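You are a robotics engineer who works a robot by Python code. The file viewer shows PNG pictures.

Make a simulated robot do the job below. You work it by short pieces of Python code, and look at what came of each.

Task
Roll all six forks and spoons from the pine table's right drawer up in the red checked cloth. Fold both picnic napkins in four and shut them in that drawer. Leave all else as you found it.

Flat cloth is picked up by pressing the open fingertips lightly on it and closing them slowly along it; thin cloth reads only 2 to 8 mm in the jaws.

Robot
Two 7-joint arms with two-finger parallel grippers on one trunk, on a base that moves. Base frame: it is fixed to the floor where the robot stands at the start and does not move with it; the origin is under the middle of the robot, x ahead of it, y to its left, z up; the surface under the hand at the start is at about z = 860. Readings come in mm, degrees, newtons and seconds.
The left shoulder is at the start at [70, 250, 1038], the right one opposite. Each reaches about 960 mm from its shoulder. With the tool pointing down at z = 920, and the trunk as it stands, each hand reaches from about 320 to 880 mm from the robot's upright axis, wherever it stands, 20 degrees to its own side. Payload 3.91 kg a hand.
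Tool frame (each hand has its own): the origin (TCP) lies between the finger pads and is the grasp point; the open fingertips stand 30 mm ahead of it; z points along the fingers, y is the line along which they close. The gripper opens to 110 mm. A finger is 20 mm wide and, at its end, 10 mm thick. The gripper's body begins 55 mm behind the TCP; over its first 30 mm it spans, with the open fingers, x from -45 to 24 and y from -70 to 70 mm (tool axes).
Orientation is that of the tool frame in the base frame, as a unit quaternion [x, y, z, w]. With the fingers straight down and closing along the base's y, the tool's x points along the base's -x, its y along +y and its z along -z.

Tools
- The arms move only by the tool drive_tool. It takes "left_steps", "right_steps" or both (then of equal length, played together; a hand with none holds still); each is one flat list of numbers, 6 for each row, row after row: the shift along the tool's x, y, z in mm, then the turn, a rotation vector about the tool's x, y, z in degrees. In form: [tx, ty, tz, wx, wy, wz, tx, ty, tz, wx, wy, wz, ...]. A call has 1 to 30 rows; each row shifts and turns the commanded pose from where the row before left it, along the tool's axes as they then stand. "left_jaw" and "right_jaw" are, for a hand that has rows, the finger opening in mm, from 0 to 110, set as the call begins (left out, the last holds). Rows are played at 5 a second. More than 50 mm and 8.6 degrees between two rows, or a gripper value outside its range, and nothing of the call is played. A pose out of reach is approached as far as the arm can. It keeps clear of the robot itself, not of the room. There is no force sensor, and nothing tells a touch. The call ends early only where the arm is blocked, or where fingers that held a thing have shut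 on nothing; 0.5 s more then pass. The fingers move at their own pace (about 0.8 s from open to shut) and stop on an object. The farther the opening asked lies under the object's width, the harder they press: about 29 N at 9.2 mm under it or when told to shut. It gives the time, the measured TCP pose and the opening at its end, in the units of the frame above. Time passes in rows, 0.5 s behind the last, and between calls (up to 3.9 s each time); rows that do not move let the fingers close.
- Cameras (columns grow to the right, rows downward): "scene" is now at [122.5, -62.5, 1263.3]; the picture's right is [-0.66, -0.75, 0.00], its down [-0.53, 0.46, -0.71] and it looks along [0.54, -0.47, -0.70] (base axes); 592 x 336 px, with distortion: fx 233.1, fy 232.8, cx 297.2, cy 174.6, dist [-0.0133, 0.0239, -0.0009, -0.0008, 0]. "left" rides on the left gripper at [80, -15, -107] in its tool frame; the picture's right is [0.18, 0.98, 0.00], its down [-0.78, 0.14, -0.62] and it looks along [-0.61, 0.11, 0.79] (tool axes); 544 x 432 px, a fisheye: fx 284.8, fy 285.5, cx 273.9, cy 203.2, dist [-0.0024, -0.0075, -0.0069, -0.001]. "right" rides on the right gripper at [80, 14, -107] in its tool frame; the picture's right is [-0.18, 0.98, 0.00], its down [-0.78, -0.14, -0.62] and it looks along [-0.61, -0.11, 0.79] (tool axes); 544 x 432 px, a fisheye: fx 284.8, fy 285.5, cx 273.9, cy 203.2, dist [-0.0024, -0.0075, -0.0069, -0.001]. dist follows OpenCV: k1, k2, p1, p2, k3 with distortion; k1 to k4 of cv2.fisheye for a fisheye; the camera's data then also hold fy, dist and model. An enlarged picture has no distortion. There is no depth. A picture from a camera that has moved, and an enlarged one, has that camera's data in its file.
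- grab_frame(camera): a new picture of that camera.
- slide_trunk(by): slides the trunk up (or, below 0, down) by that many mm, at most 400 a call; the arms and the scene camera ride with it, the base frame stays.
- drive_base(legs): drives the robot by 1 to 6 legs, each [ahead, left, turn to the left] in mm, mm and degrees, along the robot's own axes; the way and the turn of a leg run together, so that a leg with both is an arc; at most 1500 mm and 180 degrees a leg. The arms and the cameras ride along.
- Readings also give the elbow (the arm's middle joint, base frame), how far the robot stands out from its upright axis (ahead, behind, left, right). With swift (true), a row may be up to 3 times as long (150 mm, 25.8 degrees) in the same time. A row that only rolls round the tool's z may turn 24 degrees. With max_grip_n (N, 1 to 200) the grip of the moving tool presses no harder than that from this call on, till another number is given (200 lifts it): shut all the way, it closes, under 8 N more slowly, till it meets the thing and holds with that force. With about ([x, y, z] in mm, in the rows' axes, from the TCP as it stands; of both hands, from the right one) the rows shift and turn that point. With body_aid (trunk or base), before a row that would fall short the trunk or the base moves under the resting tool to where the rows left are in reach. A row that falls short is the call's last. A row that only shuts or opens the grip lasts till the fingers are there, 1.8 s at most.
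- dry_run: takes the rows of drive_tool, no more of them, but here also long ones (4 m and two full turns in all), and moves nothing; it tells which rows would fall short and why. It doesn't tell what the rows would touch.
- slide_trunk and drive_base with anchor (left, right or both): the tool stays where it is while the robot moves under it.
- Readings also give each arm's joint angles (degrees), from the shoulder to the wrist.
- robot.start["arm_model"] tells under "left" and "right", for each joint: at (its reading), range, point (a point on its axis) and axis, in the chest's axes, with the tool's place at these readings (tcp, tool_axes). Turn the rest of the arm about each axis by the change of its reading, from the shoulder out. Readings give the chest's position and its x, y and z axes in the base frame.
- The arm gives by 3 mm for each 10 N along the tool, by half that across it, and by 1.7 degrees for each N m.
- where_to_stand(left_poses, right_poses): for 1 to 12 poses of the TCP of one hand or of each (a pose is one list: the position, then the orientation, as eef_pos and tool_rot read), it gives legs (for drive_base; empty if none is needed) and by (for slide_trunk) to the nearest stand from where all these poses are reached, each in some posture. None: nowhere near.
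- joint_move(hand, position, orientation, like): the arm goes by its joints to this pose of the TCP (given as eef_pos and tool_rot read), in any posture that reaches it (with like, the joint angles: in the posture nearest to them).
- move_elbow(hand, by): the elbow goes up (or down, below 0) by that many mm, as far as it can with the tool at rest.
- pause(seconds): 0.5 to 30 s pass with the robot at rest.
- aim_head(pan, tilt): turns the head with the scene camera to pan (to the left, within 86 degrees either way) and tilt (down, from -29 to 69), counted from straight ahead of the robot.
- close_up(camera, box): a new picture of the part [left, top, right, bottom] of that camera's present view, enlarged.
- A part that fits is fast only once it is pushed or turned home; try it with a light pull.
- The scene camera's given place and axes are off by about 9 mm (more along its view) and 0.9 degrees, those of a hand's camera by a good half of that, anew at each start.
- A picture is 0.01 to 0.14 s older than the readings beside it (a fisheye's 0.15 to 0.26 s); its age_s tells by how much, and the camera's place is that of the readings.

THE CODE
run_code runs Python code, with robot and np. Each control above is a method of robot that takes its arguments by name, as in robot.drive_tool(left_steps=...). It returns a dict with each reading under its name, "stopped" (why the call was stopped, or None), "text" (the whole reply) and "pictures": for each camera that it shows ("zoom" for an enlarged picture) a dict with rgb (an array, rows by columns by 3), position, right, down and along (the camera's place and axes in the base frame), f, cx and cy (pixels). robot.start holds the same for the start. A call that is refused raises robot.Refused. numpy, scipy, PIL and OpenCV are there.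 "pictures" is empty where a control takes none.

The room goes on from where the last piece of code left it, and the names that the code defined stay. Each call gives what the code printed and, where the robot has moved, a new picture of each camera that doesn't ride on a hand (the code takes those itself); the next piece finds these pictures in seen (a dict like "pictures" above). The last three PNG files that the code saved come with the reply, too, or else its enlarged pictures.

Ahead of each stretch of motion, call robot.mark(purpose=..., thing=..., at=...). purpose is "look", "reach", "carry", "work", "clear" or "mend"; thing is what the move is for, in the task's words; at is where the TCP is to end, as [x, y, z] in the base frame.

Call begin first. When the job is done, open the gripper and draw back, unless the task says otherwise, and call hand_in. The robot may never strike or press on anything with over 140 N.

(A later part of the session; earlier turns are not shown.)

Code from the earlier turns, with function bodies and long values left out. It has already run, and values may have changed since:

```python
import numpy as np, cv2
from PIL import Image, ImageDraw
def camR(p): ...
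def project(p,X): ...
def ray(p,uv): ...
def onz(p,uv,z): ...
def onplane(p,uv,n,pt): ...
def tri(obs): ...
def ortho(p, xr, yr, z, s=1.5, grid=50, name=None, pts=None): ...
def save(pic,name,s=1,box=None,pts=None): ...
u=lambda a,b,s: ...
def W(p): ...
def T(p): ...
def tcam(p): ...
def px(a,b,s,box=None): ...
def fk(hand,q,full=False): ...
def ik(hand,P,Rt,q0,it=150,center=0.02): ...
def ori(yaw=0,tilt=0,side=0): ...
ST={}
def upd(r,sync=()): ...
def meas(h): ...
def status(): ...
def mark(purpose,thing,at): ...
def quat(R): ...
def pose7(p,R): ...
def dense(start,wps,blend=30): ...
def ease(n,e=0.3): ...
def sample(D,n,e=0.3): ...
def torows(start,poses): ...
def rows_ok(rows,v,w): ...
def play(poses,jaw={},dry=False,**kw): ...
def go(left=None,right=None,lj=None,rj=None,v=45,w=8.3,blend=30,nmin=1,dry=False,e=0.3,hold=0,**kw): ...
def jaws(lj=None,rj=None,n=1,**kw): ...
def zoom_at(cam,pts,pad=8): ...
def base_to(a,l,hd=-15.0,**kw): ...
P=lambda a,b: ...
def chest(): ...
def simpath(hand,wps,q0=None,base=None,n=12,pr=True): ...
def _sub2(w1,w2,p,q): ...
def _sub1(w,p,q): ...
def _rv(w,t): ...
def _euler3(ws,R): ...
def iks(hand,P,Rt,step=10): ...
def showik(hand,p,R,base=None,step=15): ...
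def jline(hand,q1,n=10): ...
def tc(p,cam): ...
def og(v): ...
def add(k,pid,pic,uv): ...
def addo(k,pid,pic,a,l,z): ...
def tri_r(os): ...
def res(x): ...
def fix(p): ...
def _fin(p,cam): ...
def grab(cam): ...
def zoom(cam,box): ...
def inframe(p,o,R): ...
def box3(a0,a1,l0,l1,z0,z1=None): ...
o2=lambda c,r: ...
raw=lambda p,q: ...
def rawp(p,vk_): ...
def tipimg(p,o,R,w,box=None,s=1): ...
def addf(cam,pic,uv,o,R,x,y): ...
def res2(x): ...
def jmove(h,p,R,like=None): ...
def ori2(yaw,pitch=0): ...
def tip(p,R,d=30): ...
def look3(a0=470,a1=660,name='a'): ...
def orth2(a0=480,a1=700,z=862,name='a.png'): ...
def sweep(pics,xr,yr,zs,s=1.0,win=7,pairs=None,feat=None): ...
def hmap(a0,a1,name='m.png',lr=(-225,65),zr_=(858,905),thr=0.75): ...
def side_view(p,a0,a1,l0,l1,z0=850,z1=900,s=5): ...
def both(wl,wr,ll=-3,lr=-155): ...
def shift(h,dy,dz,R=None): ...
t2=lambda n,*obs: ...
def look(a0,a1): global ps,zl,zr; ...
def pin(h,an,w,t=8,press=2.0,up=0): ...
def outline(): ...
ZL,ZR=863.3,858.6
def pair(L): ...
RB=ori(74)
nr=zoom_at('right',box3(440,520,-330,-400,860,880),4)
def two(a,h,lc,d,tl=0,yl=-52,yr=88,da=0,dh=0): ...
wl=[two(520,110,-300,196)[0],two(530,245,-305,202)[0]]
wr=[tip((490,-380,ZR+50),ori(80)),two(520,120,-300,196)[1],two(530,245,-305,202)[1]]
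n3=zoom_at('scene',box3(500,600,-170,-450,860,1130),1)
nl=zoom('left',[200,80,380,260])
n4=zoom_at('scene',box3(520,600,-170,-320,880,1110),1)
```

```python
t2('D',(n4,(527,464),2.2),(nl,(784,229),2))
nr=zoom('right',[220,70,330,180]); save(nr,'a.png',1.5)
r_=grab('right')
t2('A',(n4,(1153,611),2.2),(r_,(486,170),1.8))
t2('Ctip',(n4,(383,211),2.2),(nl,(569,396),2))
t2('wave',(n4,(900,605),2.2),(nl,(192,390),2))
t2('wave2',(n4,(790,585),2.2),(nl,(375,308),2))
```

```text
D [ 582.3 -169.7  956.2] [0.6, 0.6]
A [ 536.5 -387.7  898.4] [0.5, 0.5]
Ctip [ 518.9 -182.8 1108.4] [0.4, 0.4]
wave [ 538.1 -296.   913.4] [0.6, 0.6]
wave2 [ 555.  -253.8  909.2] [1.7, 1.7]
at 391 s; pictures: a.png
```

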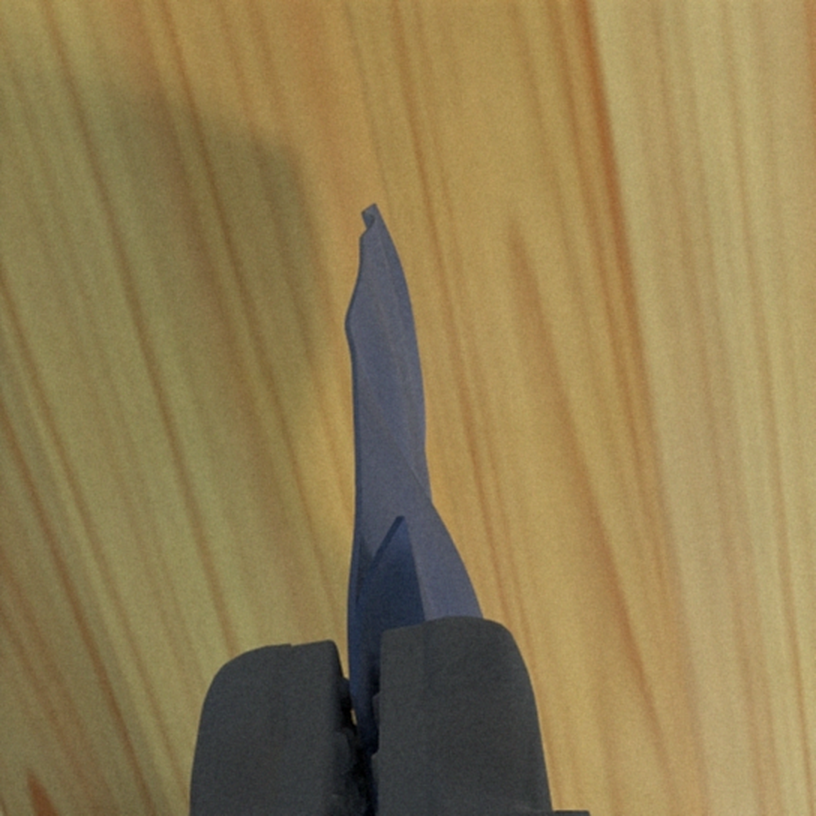

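```python
w=pair([(440,232,-325,200,0,-72,88,-5,-25),(395,175,-330,198,0,-80,88,-8,-40)])
go(**w,dry=True)
mark('work','blue picnic napkin',w['right'][-1][0])
go(**w,v=26); status()
n3=zoom_at('scene',box3(380,460,-190,-470,800,1060),1); save(n3,'a.png',2.2)
nl=zoom('left',[180,60,400,280]); save(nl,'b.png',1.6); nr=zoom('right',[180,40,380,240]); save(nr,'c.png',1.6)
```

```text
DRY every row is in reach
left T [ 386.6 -230.2 1028.6] z [-0.01 -0.   -1.  ] y [ 0.98  0.18 -0.01] w 2.2 err [-0.4  0.8  0.3] 0.4 q [ 118.   33. -110.  127.  106.  -73.    7.] elb [ 347.  125. 1322.]
right T [ 394.4 -428.7 1063.4] z [-0.  0. -1.] y [-1.    0.04  0.  ] w 2.1 err [-0.6  0.3 -0.2] 0.2 q [ 118.   35. -105.  126.  110.  -78.   -2.] elb [ 346. -790. 1323.]
base T [ -27.7 -330.9] -14.5 chest z 1166.9 clock 393.3 stopped None out [480.0, 290.0, 530.0, 540.0]
at 395 s; pictures: scene, a.png, b.png, c.png
```

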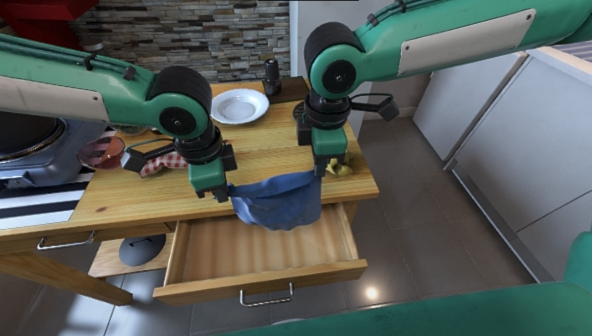

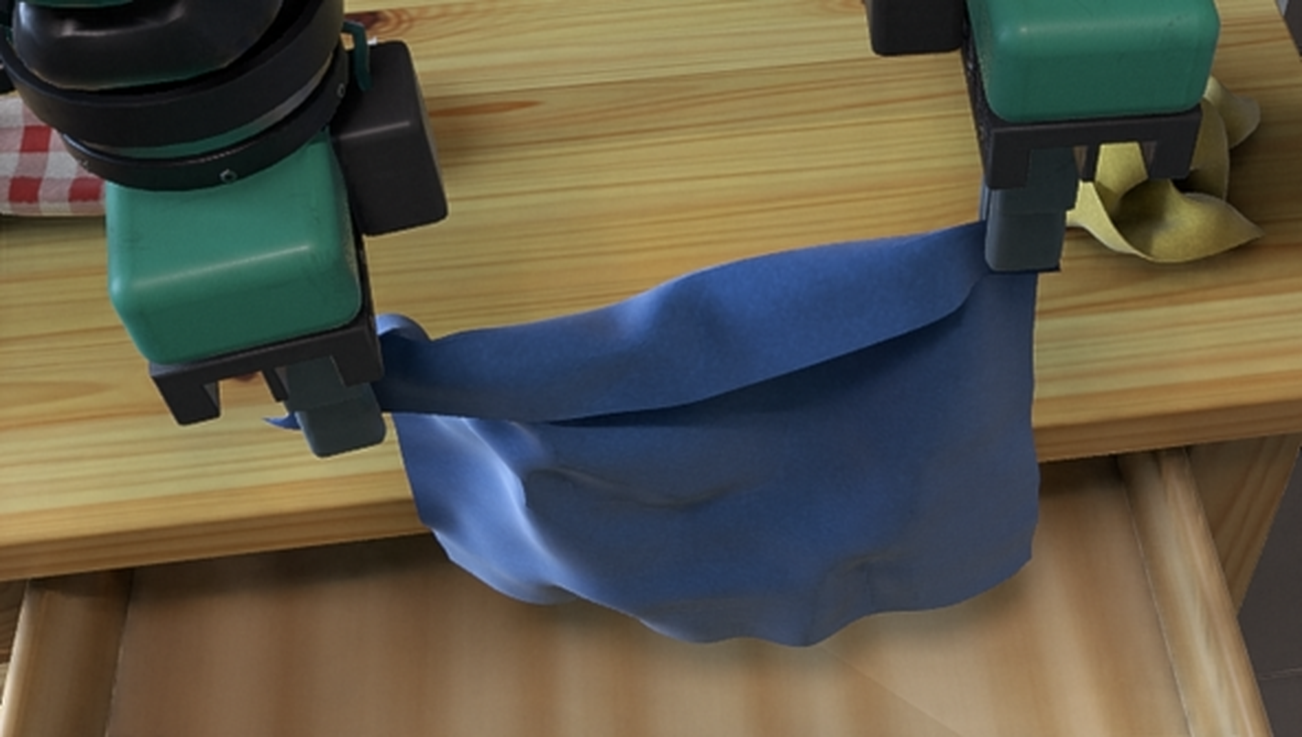

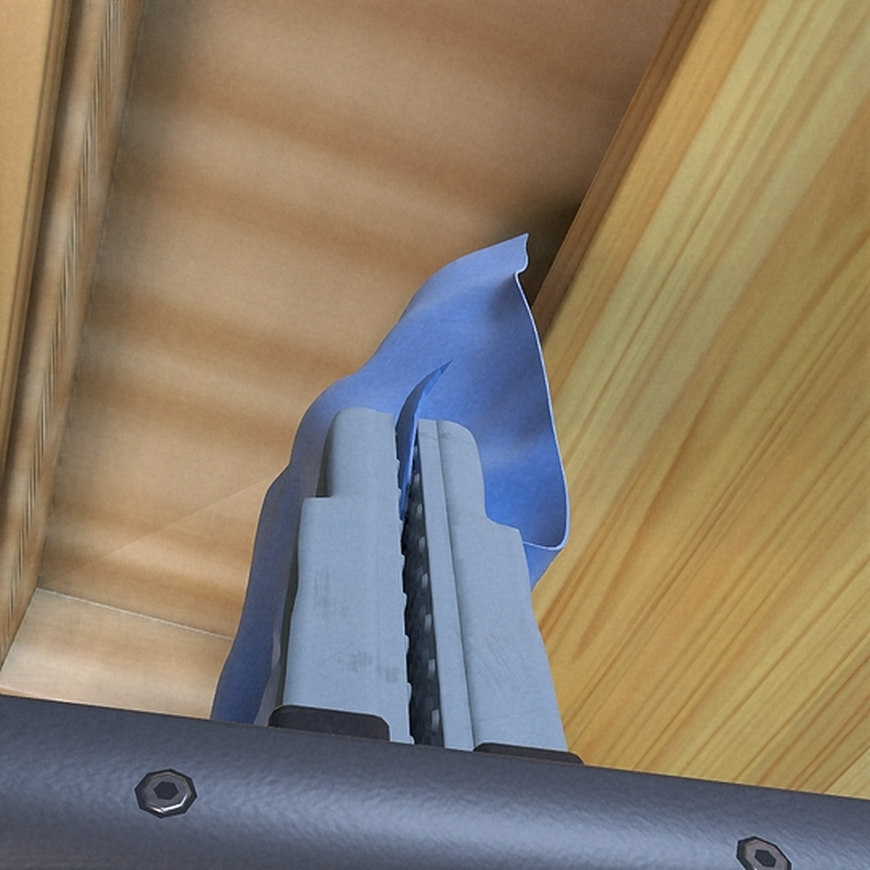

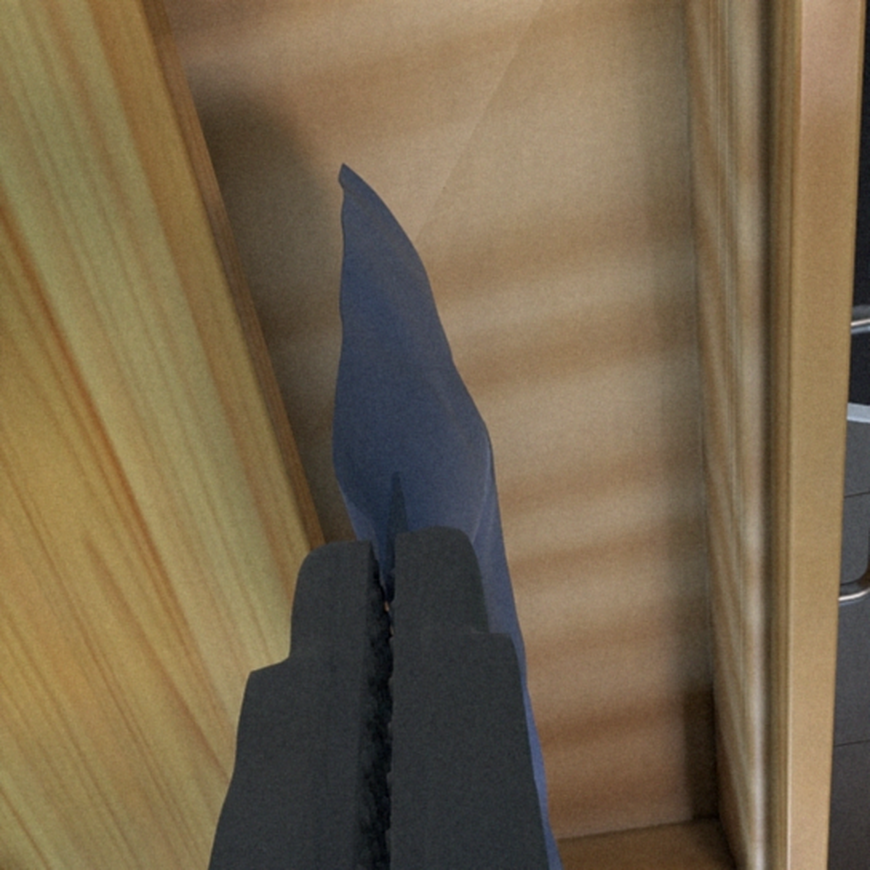

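```python
w=pair([(470,138,-330,198,0,-85,88,-14,-34),(545,98,-330,197,0,-90,92,-28,-22),(632,62,-330,196,0,-97,98,-42,-6)])
go(**w,dry=True)
mark('work','blue picnic napkin',w['right'][-1][0])
go(**w,v=22); status()
n3=zoom_at('scene',box3(430,660,-190,-470,860,920),1); save(n3,'a.png',2.2)
nl=zoom_at('left',box3(430,640,-200,-330,860,900),3); save(nl,'b.png',1.6); nr=zoom_at('right',box3(430,660,-330,-460,860,900),3); save(nr,'c.png',1.6)
```

```text
DRY every row is in reach
left T [ 589.7 -231.   950. ] z [ 0.   -0.01 -1.  ] y [ 0.99 -0.12  0.  ] w 2.2 err [-0.3  1.   0.7] 0.3 q [ 104.   25. -113.   92.  102.  -72.  -35.] elb [ 401.   74. 1248.]
right T [ 632.4 -427.8  950.5] z [ 0.  0. -1.] y [-0.99 -0.14  0.  ] w 2.1 err [ 0.4  0.2 -0.1] 0.1 q [ 101.   23. -110.   83.  102.  -76.  -41.] elb [ 414. -718. 1231.]
base T [ -27.7 -330.9] -14.5 chest z 1167.5 clock 398.4 stopped None out [720.0, 290.0, 480.0, 470.0]
at 398 s; pictures: scene, a.png, b.png, c.png
```

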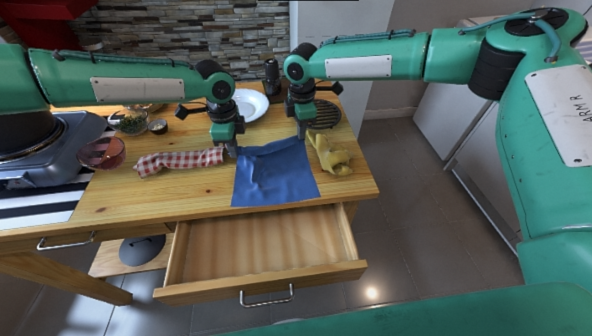

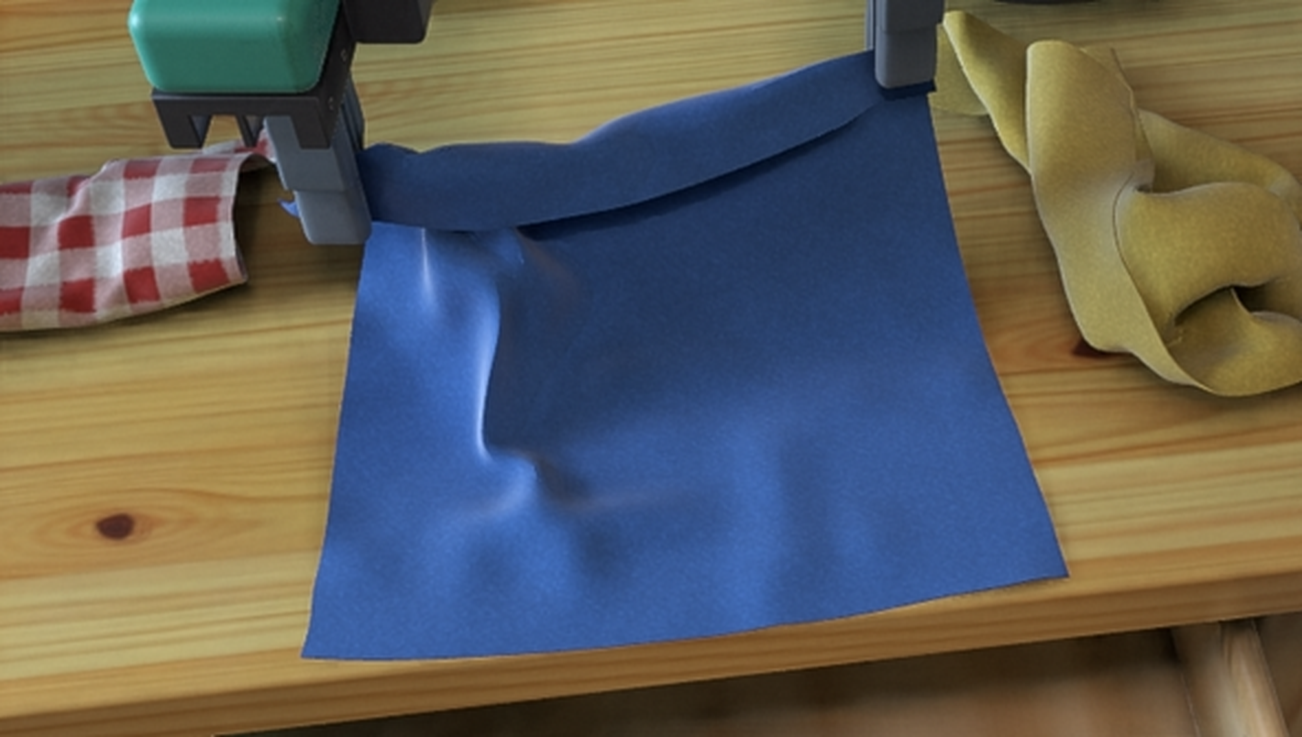

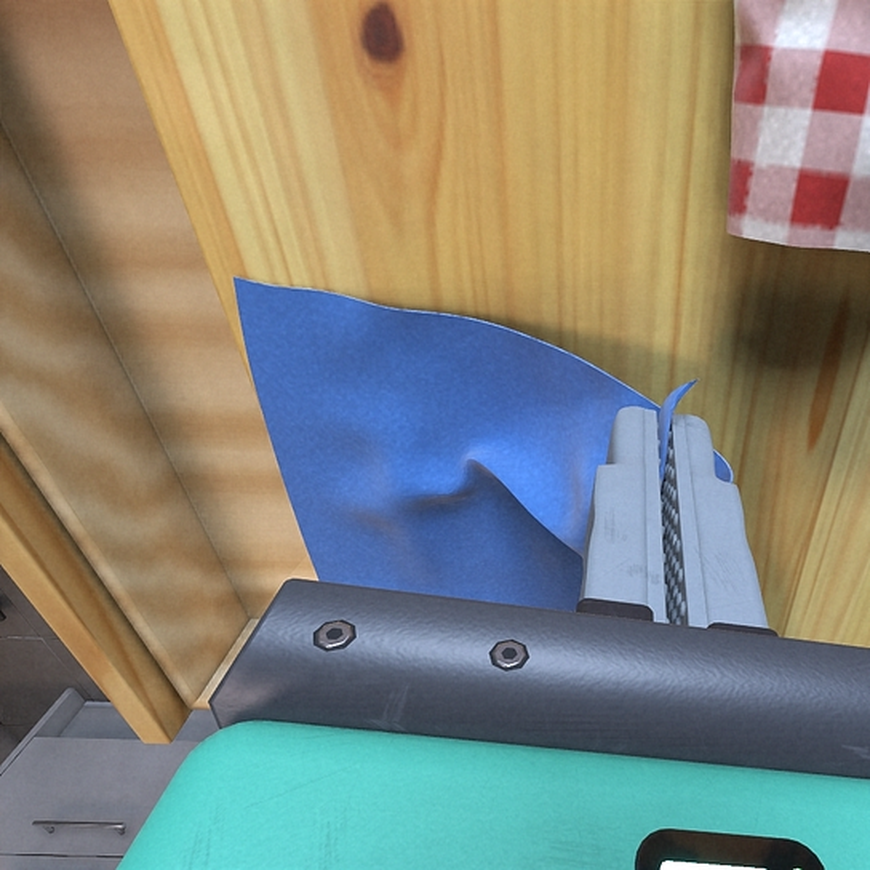

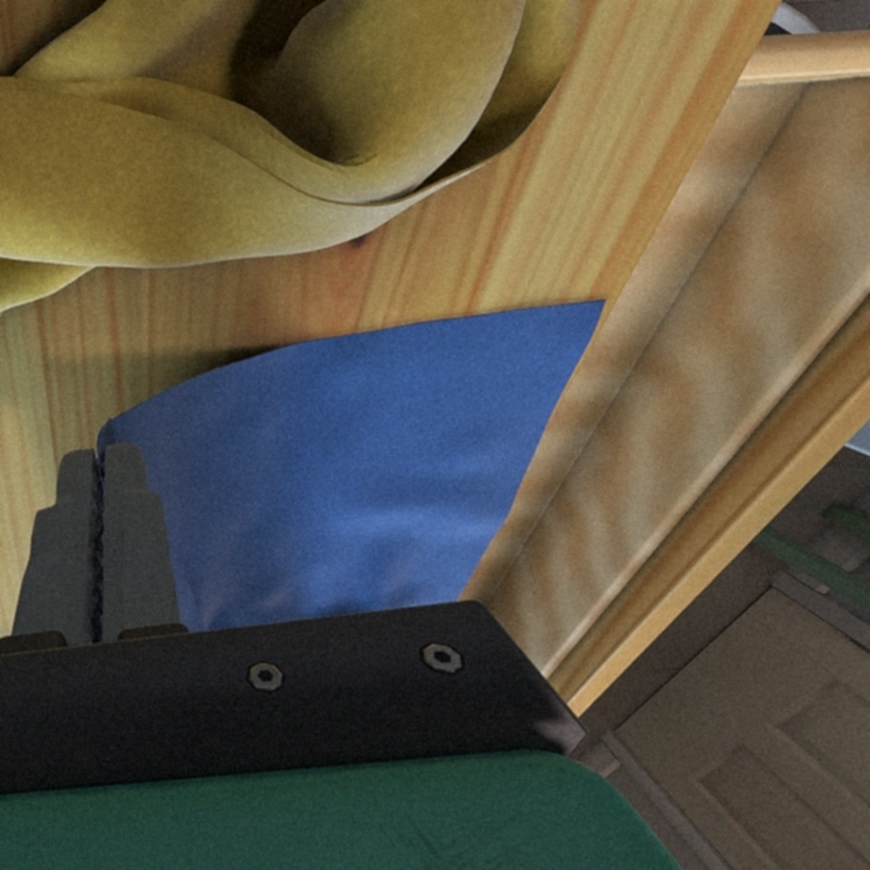

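```python
D_=onz(nl,px(233,276,1.6),860.5); A_c=onz(nr,px(606,299,1.6),860.5)
print('D',D_.round(1),onz(n3,px(302,657,2.2),860.5).round(1),'A',A_c.round(1),onz(n3,px(1068,576,2.2),860.5).round(1))
def TL(a,l,h,y,tl=0): return tip((a,l,ZL+h),ori(y,tl))
def TR(a,l,h,y,tl=0): return tip((a,l,ZR+h),ori(y,tl))
la,ll=D_[0]+19,D_[1]-19; ra,rl=A_c[0]+40,A_c[1]+13
print(la,ll,ra,rl,np.hypot(la-ra,ll-rl))
```

```text
D [ 455.2 -212.3  860.5] [ 452.7 -213.4  860.5] A [ 452.5 -457.   860.5] [ 452.2 -457.6  860.5]
474.17155642557856 -231.27551629338774 492.5360705843706 -444.00707142320823 213.5227620846085
at 398 s; pictures: none, as the robot has not moved
```

```python
wl=[TL(555,-232,64,-80),TL(510,-233,55,-60,-5),TL(476,-234,26,-48,-10)]
wr=[TR(585,-434,68,95),TR(533,-438,56,92,-7),TR(493,-440,26,90,-15)]
go(left=wl,right=wr,dry=True)
mark('work','blue picnic napkin',wr[-1][0])
go(left=wl,right=wr,v=18); status()
def lookn(a0=430,a1=620,l0=-190,l1=-475,z1=900):
    global n3,nl,nr
    lm=(l0+l1)/2
    n3=zoom_at('scene',box3(a0,a1,l0,l1,860,z1),1); save(n3,'a.png',2.2)
    nl=zoom_at('left',box3(a0,a1-40,l0,lm+20,860,z1),3); save(nl,'b.png',1.6); nr=zoom_at('right',box3(a0,a1-40,lm-20,l1,860,z1),3); save(nr,'c.png',1.6)
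lookn()
```

```text
DRY every row is in reach
left T [ 480.8 -233.1  918.5] z [-0.17 -0.01 -0.98] y [ 0.73  0.67 -0.13] w 2.2 err [-0.4  0.9 -0.3] 0.4 q [ 105.   27. -118.  106.  108.  -69.   22.] elb [ 392.   89. 1253.]
right T [ 501.5 -439.2  913.7] z [-0.26  0.   -0.96] y [-0.96 -0.    0.26] w 2.1 err [0.7 0.8 0.1] 0.3 q [  99.   29. -112.  100.  110.  -77.  -26.] elb [ 399. -759. 1218.]
base T [ -27.7 -330.9] -14.5 chest z 1167.3 clock 401.1 stopped None out [640.0, 290.0, 500.0, 510.0]
at 401 s; pictures: scene, a.png, b.png, c.png
```

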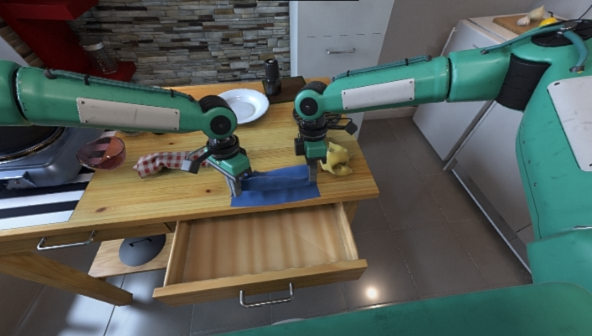

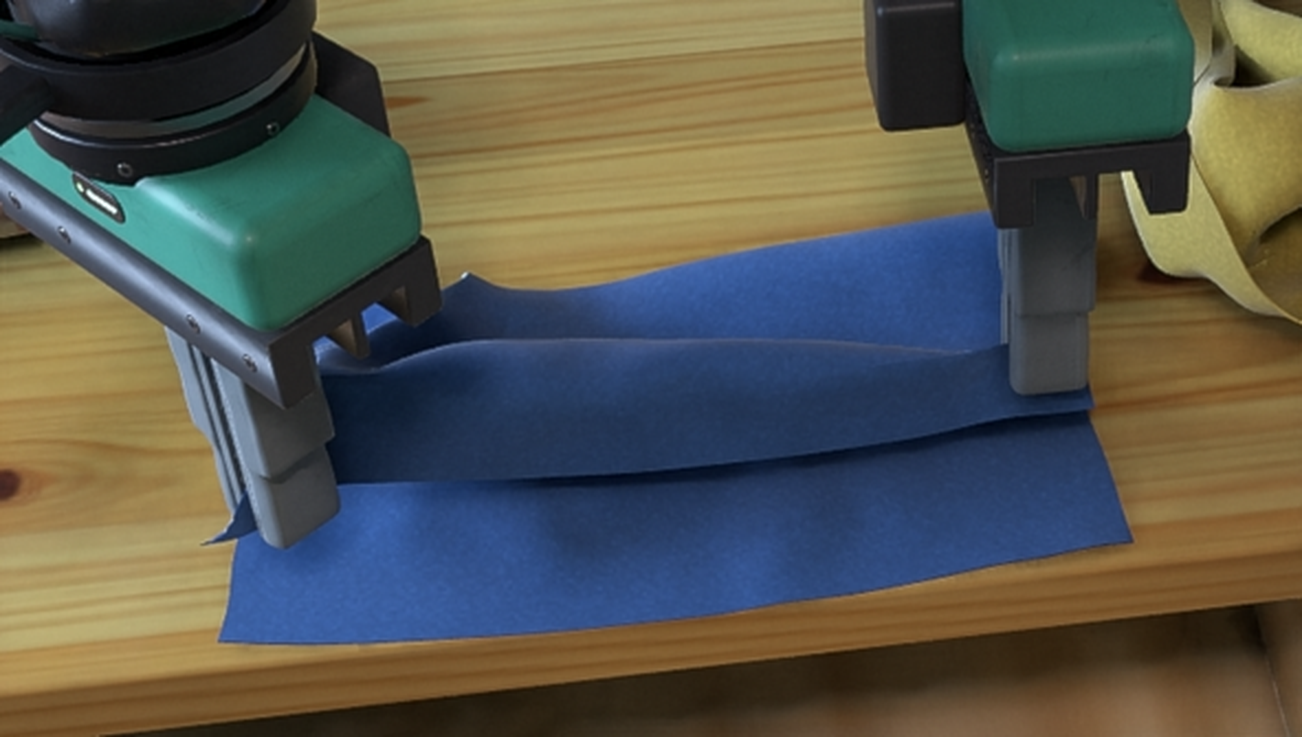

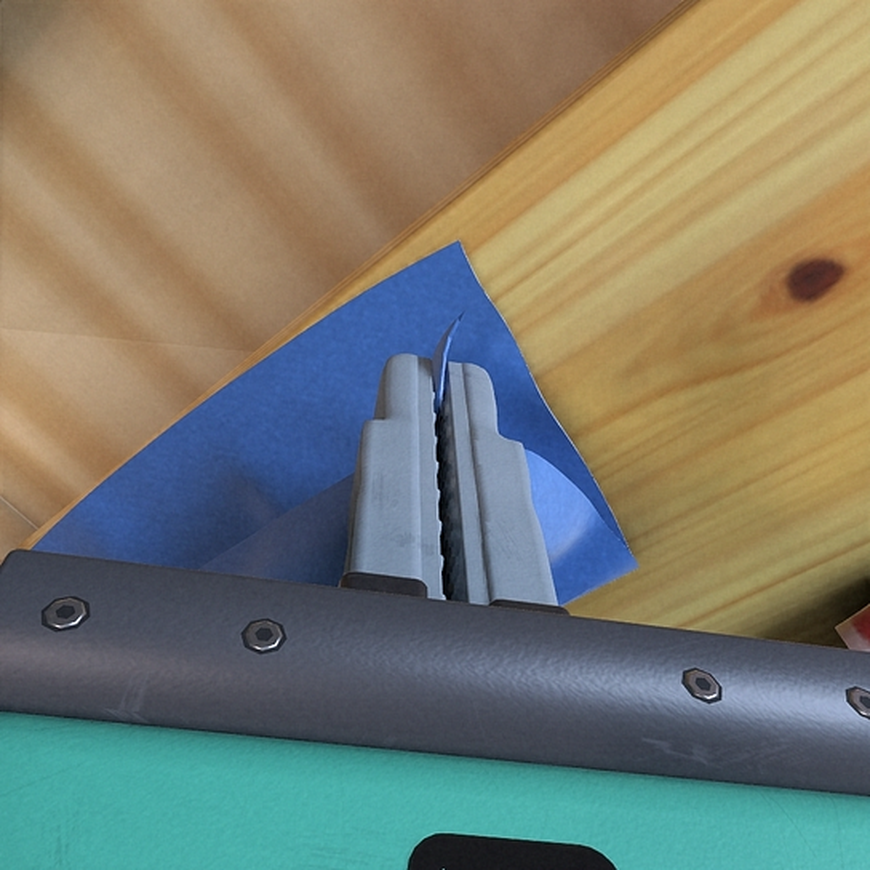

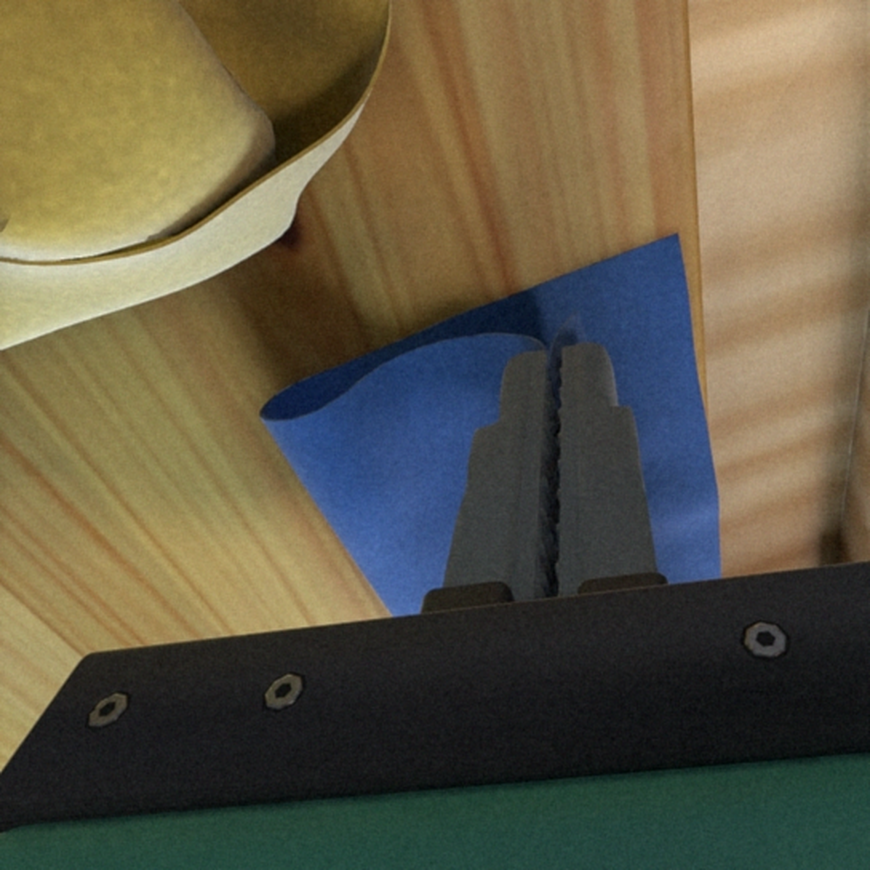

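```python
print('D',onz(nl,px(458,240,1.6),860.5).round(1),'foldL',onz(nl,px(637,568,1.6),863).round(1))
print('A',onz(nr,px(678,233,1.6),860.5).round(1),'foldR',onz(nr,px(261,412,1.6),865).round(1))
t2('Ctip',(n3,(201,544),2.2),(nl,(463,313),1.6))
t2('Btip',(n3,(1092,409),2.2),(nr,(577,316),1.6))
for uv in ((468,273),(560,290),(800,243),(990,211)): print(onz(n3,px(*uv,2.2),868).round(1))
for uv in ((500,481),(700,467),(900,439)): print('hem',onz(n3,px(*uv,2.2),880).round(1))
```

```text
D [ 454.  -212.5  860.5] foldL [ 563.9 -224.3  863. ]
A [ 451.8 -458.3  860.5] foldR [ 566.  -444.4  865. ]
Ctip [ 462.3 -215.1  891.8] [0.3, 0.3]
Btip [ 485.7 -451.8  878.2] [0.3, 0.3]
[ 566.3 -280.9  868. ]
[ 556.3 -307.5  868. ]
[ 565.7 -378.9  868. ]
[ 571.3 -437.   868. ]
hem [ 480.8 -289.8  880. ]
hem [ 478.7 -343.1  880. ]
hem [ 481.1 -397.6  880. ]
at 401 s; pictures: none, as the robot has not moved
```

```python
wl=[TL(473,-233,15,-47,-8),TL(474,-233,5,-46,-5)]
wr=[TR(489,-441,15,90,-15),TR(492,-441,7,90,-12)]
mark('work','blue picnic napkin',wr[-1][0])
go(left=wl,right=wr,v=7,blend=5)
mark('clear','blue picnic napkin',TR(490,-441,70,90)[0])
go(left=[TL(474,-233,8,-46,-4)],right=[TR(481,-441,9,90,-8)],lj=38,rj=38,v=4,nmin=3,max_grip_n=200)
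go(left=[TL(480,-228,70,-50)],right=[TR(490,-445,70,90)],v=25); status(); lookn()
```

```text
left T [ 480.5 -226.8  963.3] z [-0. -0. -1.] y [ 0.77  0.64 -0.  ] w 38.2 err [0.5 1.2 0. ] 0.3 q [ 111.   30. -117.  113.  102.  -68.   26.] elb [ 374.  105. 1288.]
right T [ 490.4 -445.   958.4] z [-0. -0. -1.] y [-1. -0.  0.] w 38.1 err [ 0.4 -0.  -0.2] 0.1 q [ 107.   33. -113.  112.   98.  -72.  -15.] elb [ 377. -782. 1259.]
base T [ -27.7 -330.9] -14.5 chest z 1167.0 clock 405.1 stopped None out [580.0, 290.0, 510.0, 530.0]
at 405 s; pictures: scene, a.png, b.png, c.png
```

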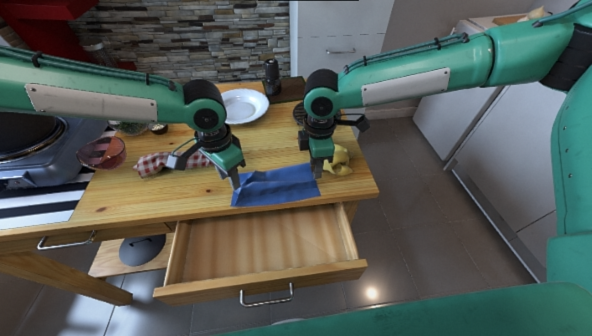

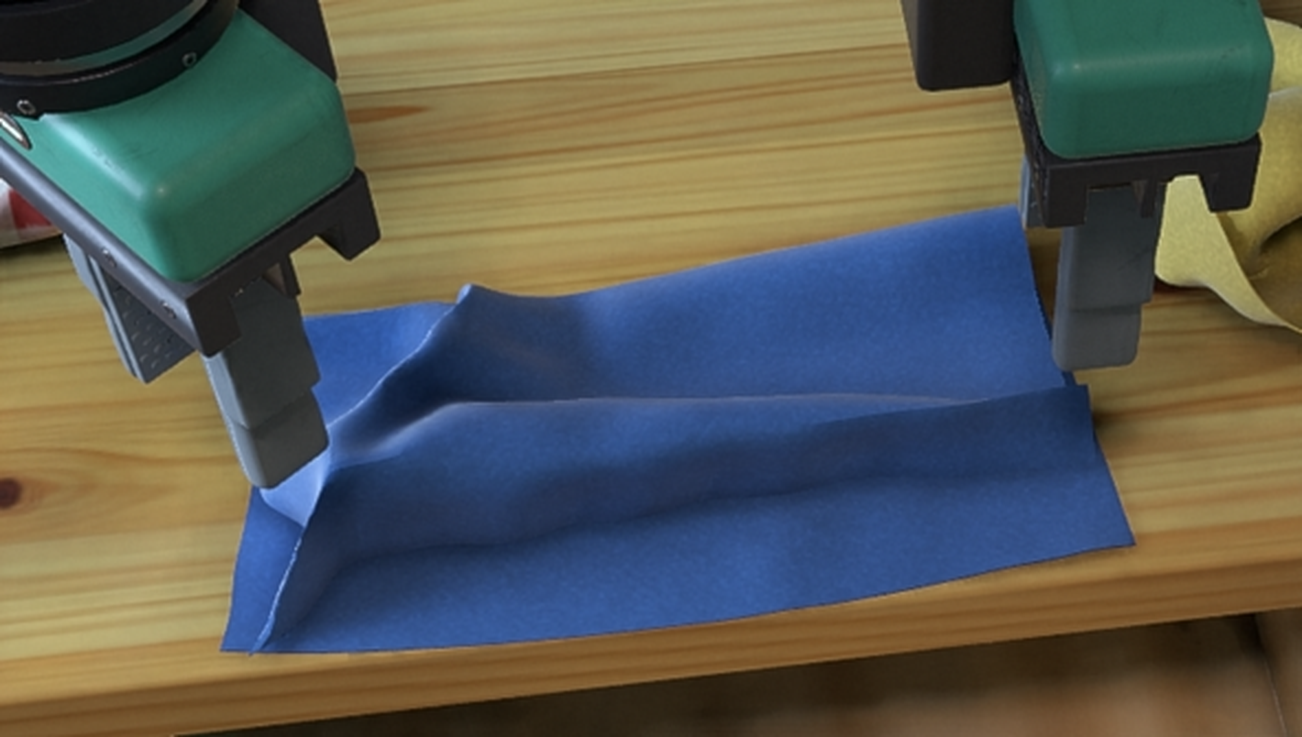

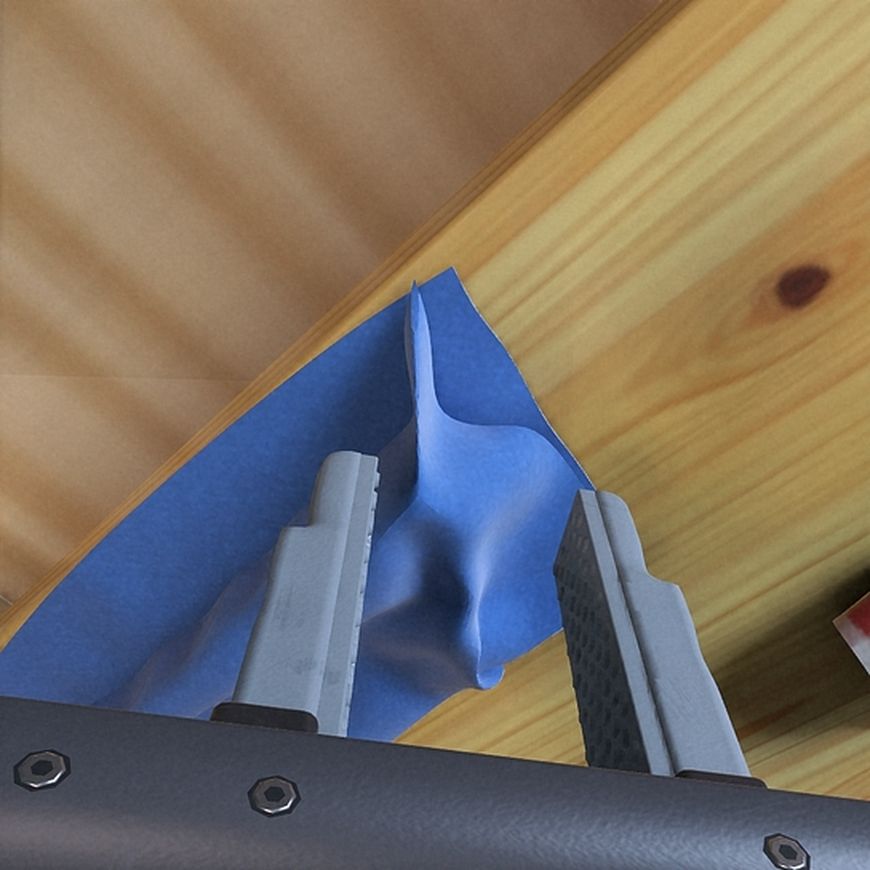

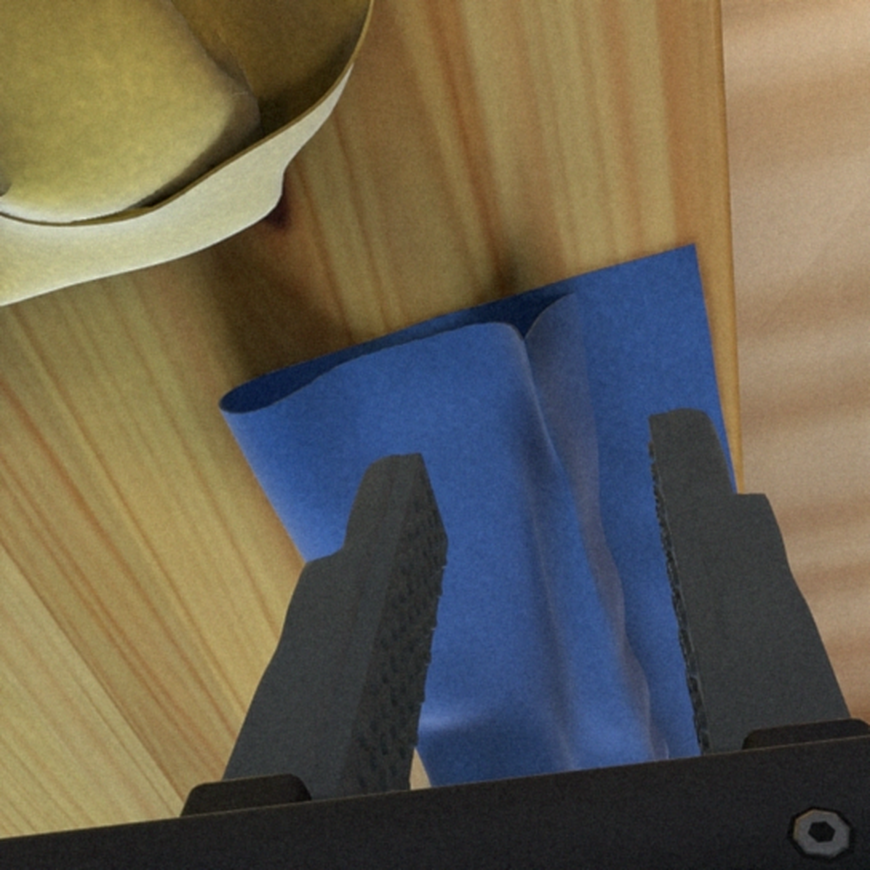

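```python
zR=zoom_at('right',box3(460,530,-400,-460,860,885),2); save(zR,'a.png',1.6)
zS=zoom_at('scene',box3(450,540,-390,-465,860,885),1); save(zS,'b.png',2)
zS2=zoom_at('scene',box3(445,570,-205,-310,860,890),1); save(zS2,'c.png',2)
t2('apexR',(n3,(1087,385),2.2),(nr,(524,338),1.6))
print('Bcorner',onz(nr,px(576,293,1.6),863).round(1))
print('Ctip',onz(nl,px(415,280,1.6),862).round(1),onz(n3,px(250,656,2.2),862).round(1))
t2('finTop',(n3,(332,468),2.2),(nl,(418,487),1.6))
t2('bump',(n3,(468,285),2.2),(nl,(492,684),1.6))
t2('sideflare',(n3,(305,527),2.2),(nl,(440,412),1.6))
```

```text
apexR [ 493.6 -452.1  882.1] [1.0, 1.0]
Bcorner [ 481.1 -453.8  863. ]
Ctip [ 452.8 -221.2  862. ] [ 448.7 -221.6  862. ]
finTop [ 485.3 -247.3  891.4] [0.1, 0.1]
bump [ 560.  -282.   876.6] [1.8, 1.8]
sideflare [ 480.7 -236.4  871.7] [0.6, 0.6]
at 405 s; pictures: a.png, b.png, c.png
```

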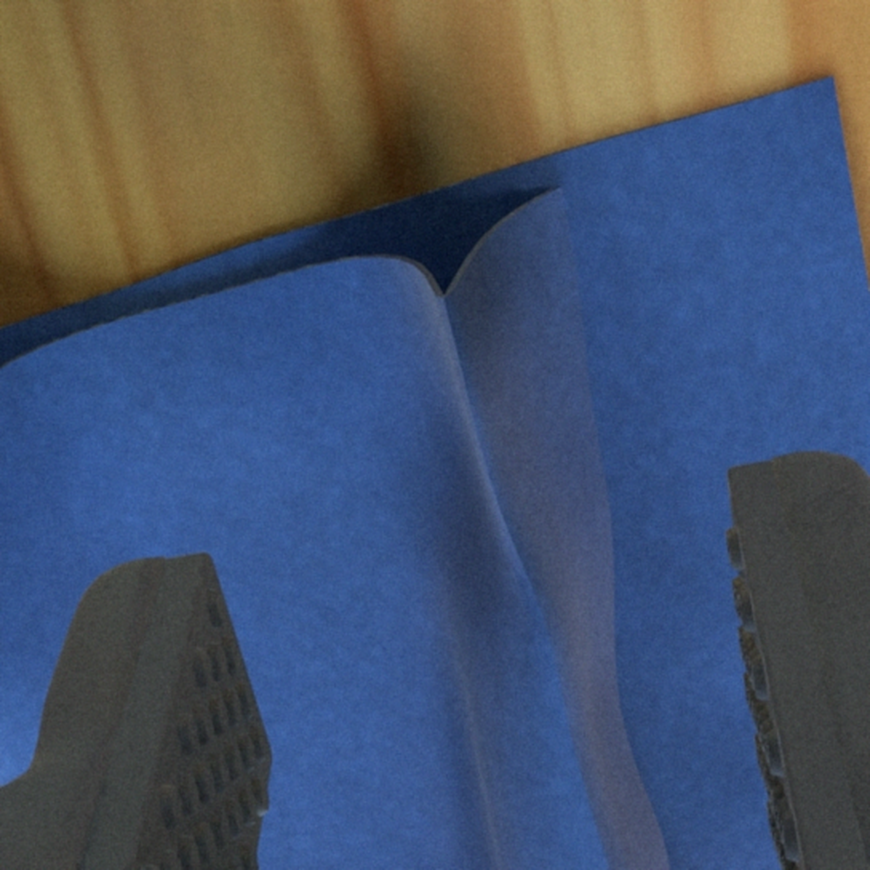

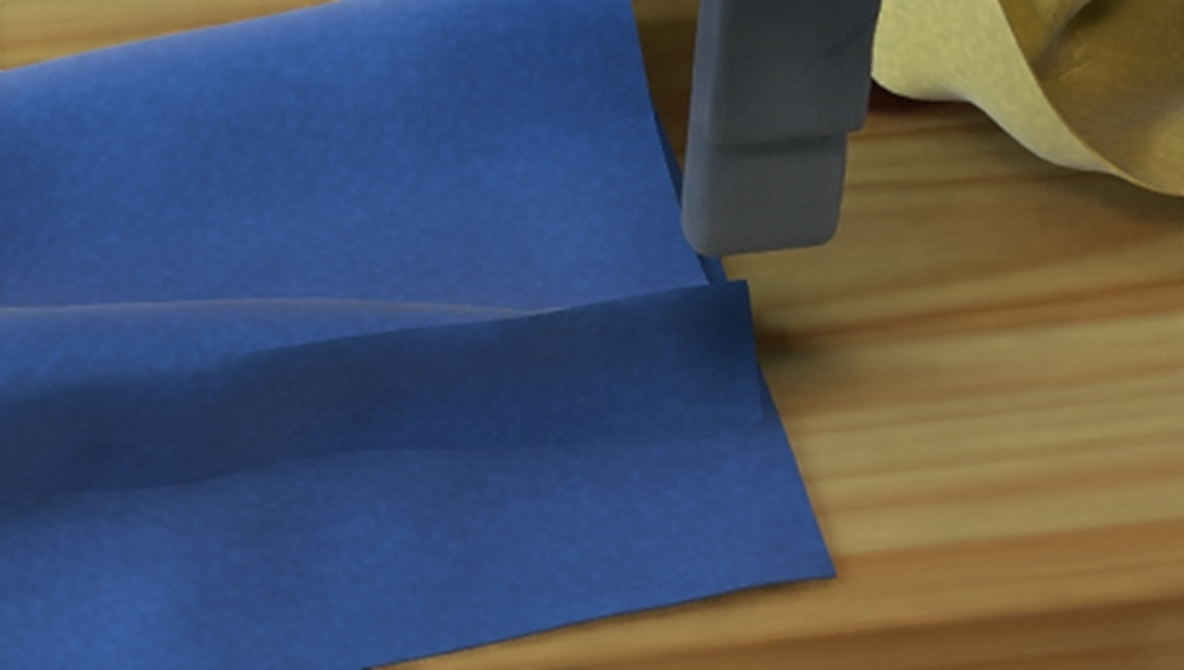

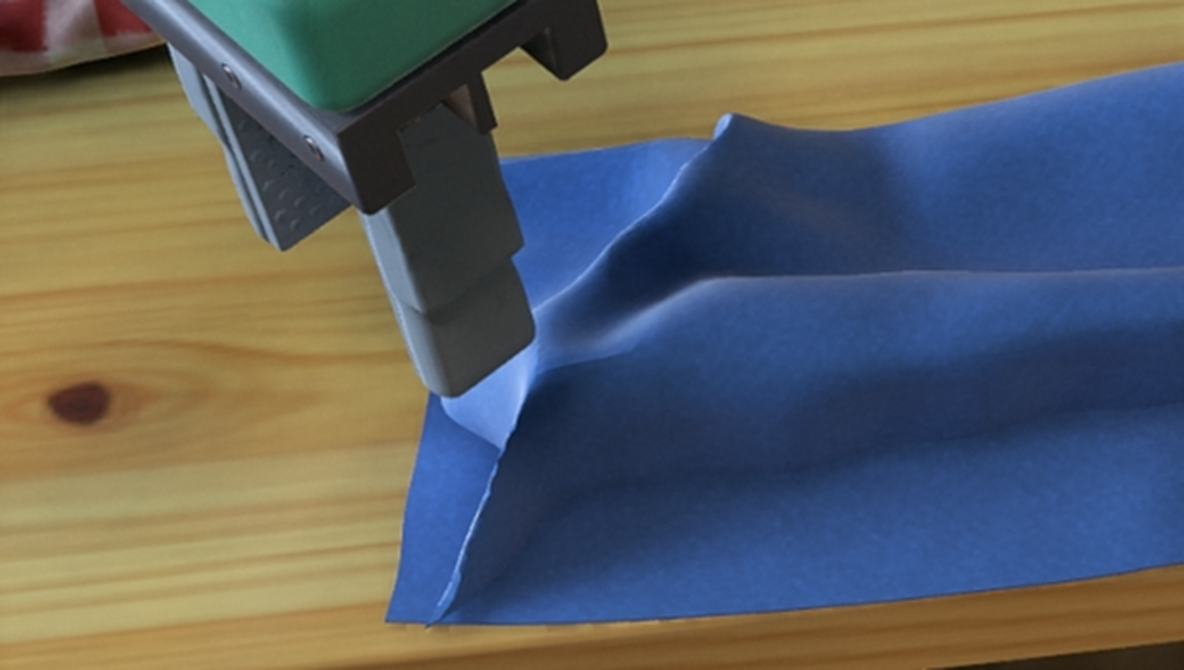

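```python
mark('work','blue picnic napkin',TR(493,-441,0,90)[0])
go(left=[TL(483,-246,42,-37),TL(483,-246,-0.5,-37)],right=[TR(493.5,-441,40,90),TR(493.5,-441,0.2,90)],lj=11,rj=10,v=14,blend=10); status()
lookn()
```

```text
left T [ 482.4 -245.4  896.3] z [-0.  0. -1.] y [0.6 0.8 0. ] w 11.2 err [-0.6  0.6  3.5] 0.3 q [ 106.   25. -122.  110.   96.  -62.   42.] elb [ 398.   72. 1260.]
right T [ 493.1 -440.7  890. ] z [-0. -0. -1.] y [-1. -0.  0.] w 10.1 err [-0.4  0.3  1.2] 0.1 q [ 101.   31. -116.  110.   92.  -67.  -13.] elb [ 392. -769. 1224.]
base T [ -27.7 -330.9] -14.5 chest z 1167.1 clock 407.7 stopped None out [580.0, 290.0, 480.0, 520.0]
at 408 s; pictures: scene, a.png, b.png, c.png
```

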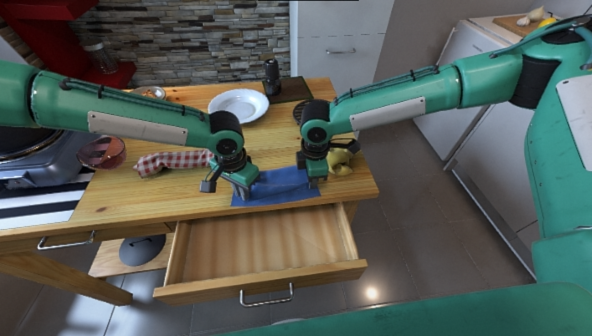

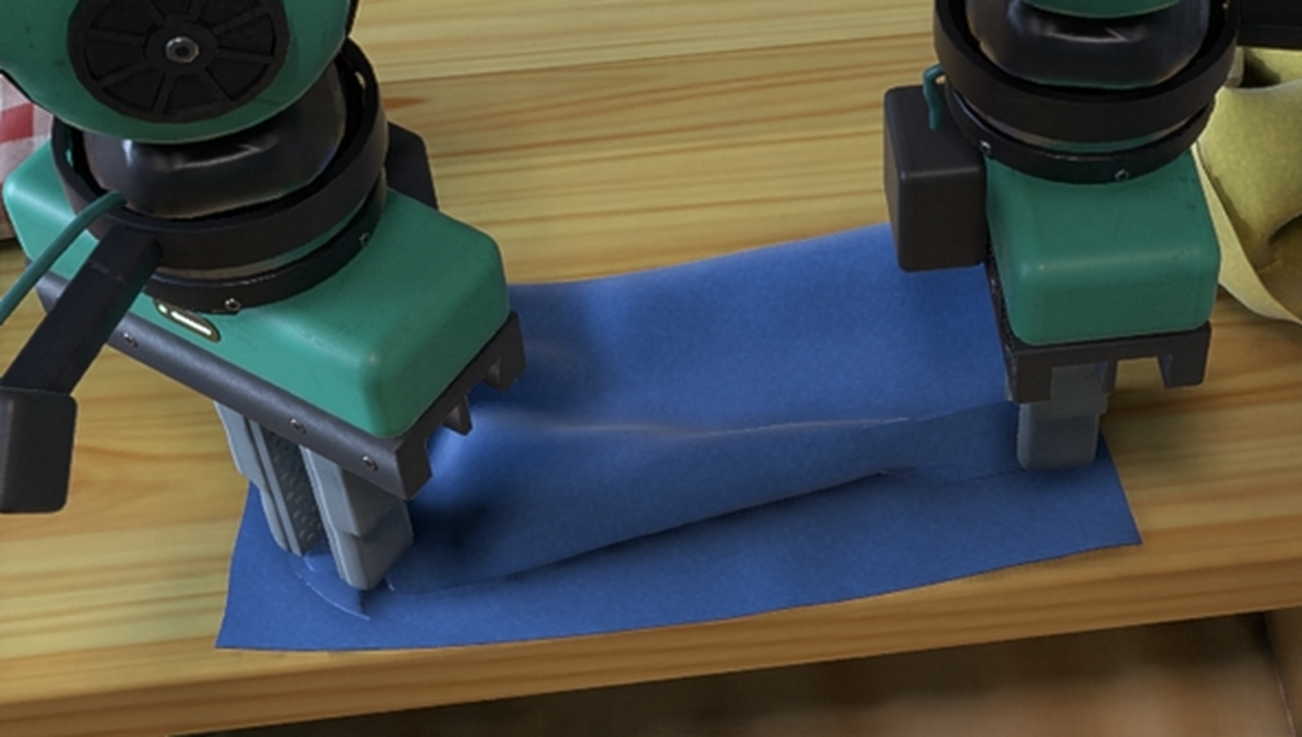

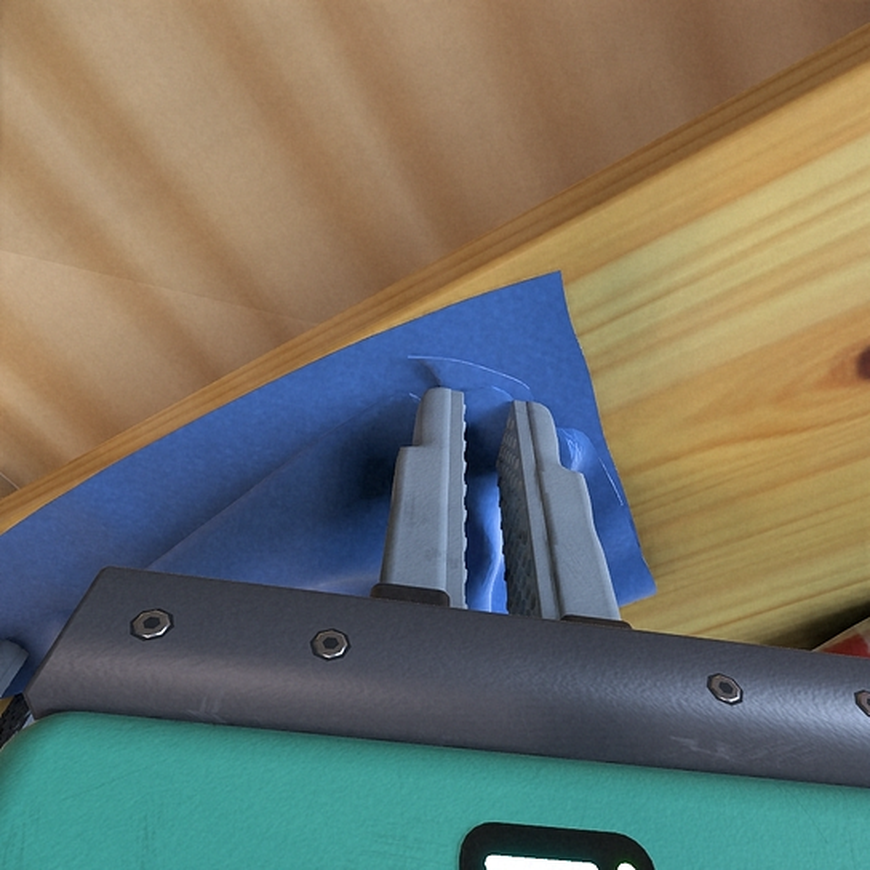

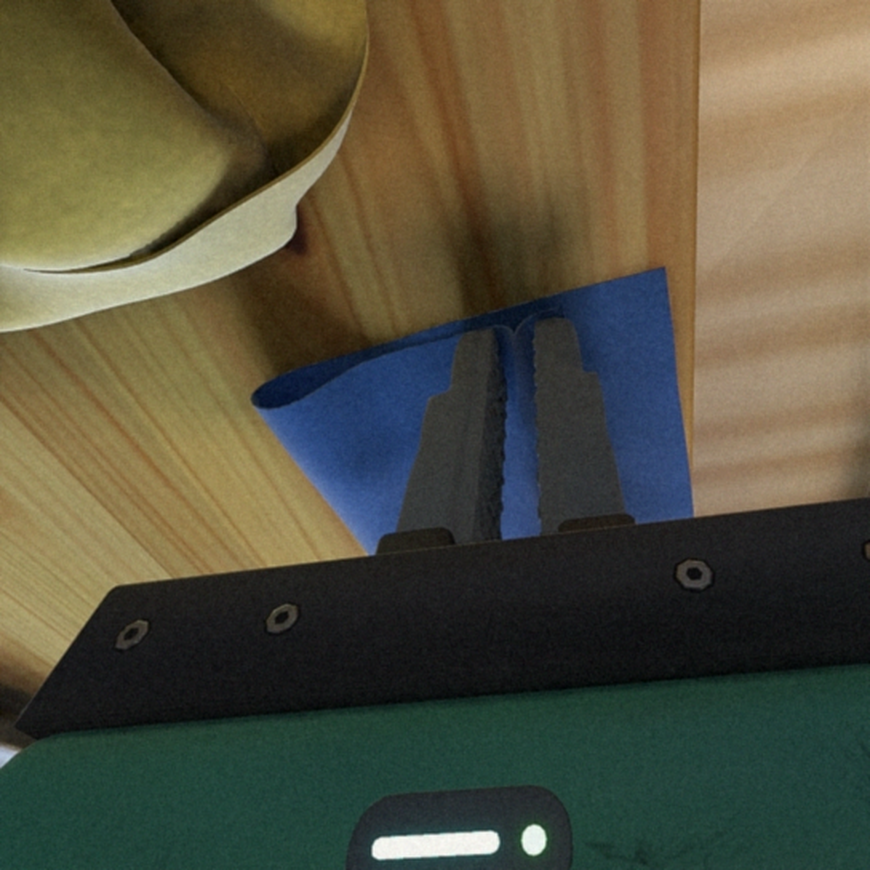

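```python
zL=zoom_at('left',box3(450,530,-215,-280,860,875),2); save(zL,'a.png',2)
zS2=zoom_at('scene',box3(445,520,-205,-300,860,880),1); save(zS2,'b.png',2)
Image.fromarray(np.hstack([ortho(p,(440,560),(-310,-200),863,5,grid=10) for p in (zL,zS2)])).save('c.png')
```

```text
at 408 s; pictures: a.png, b.png, c.png
```

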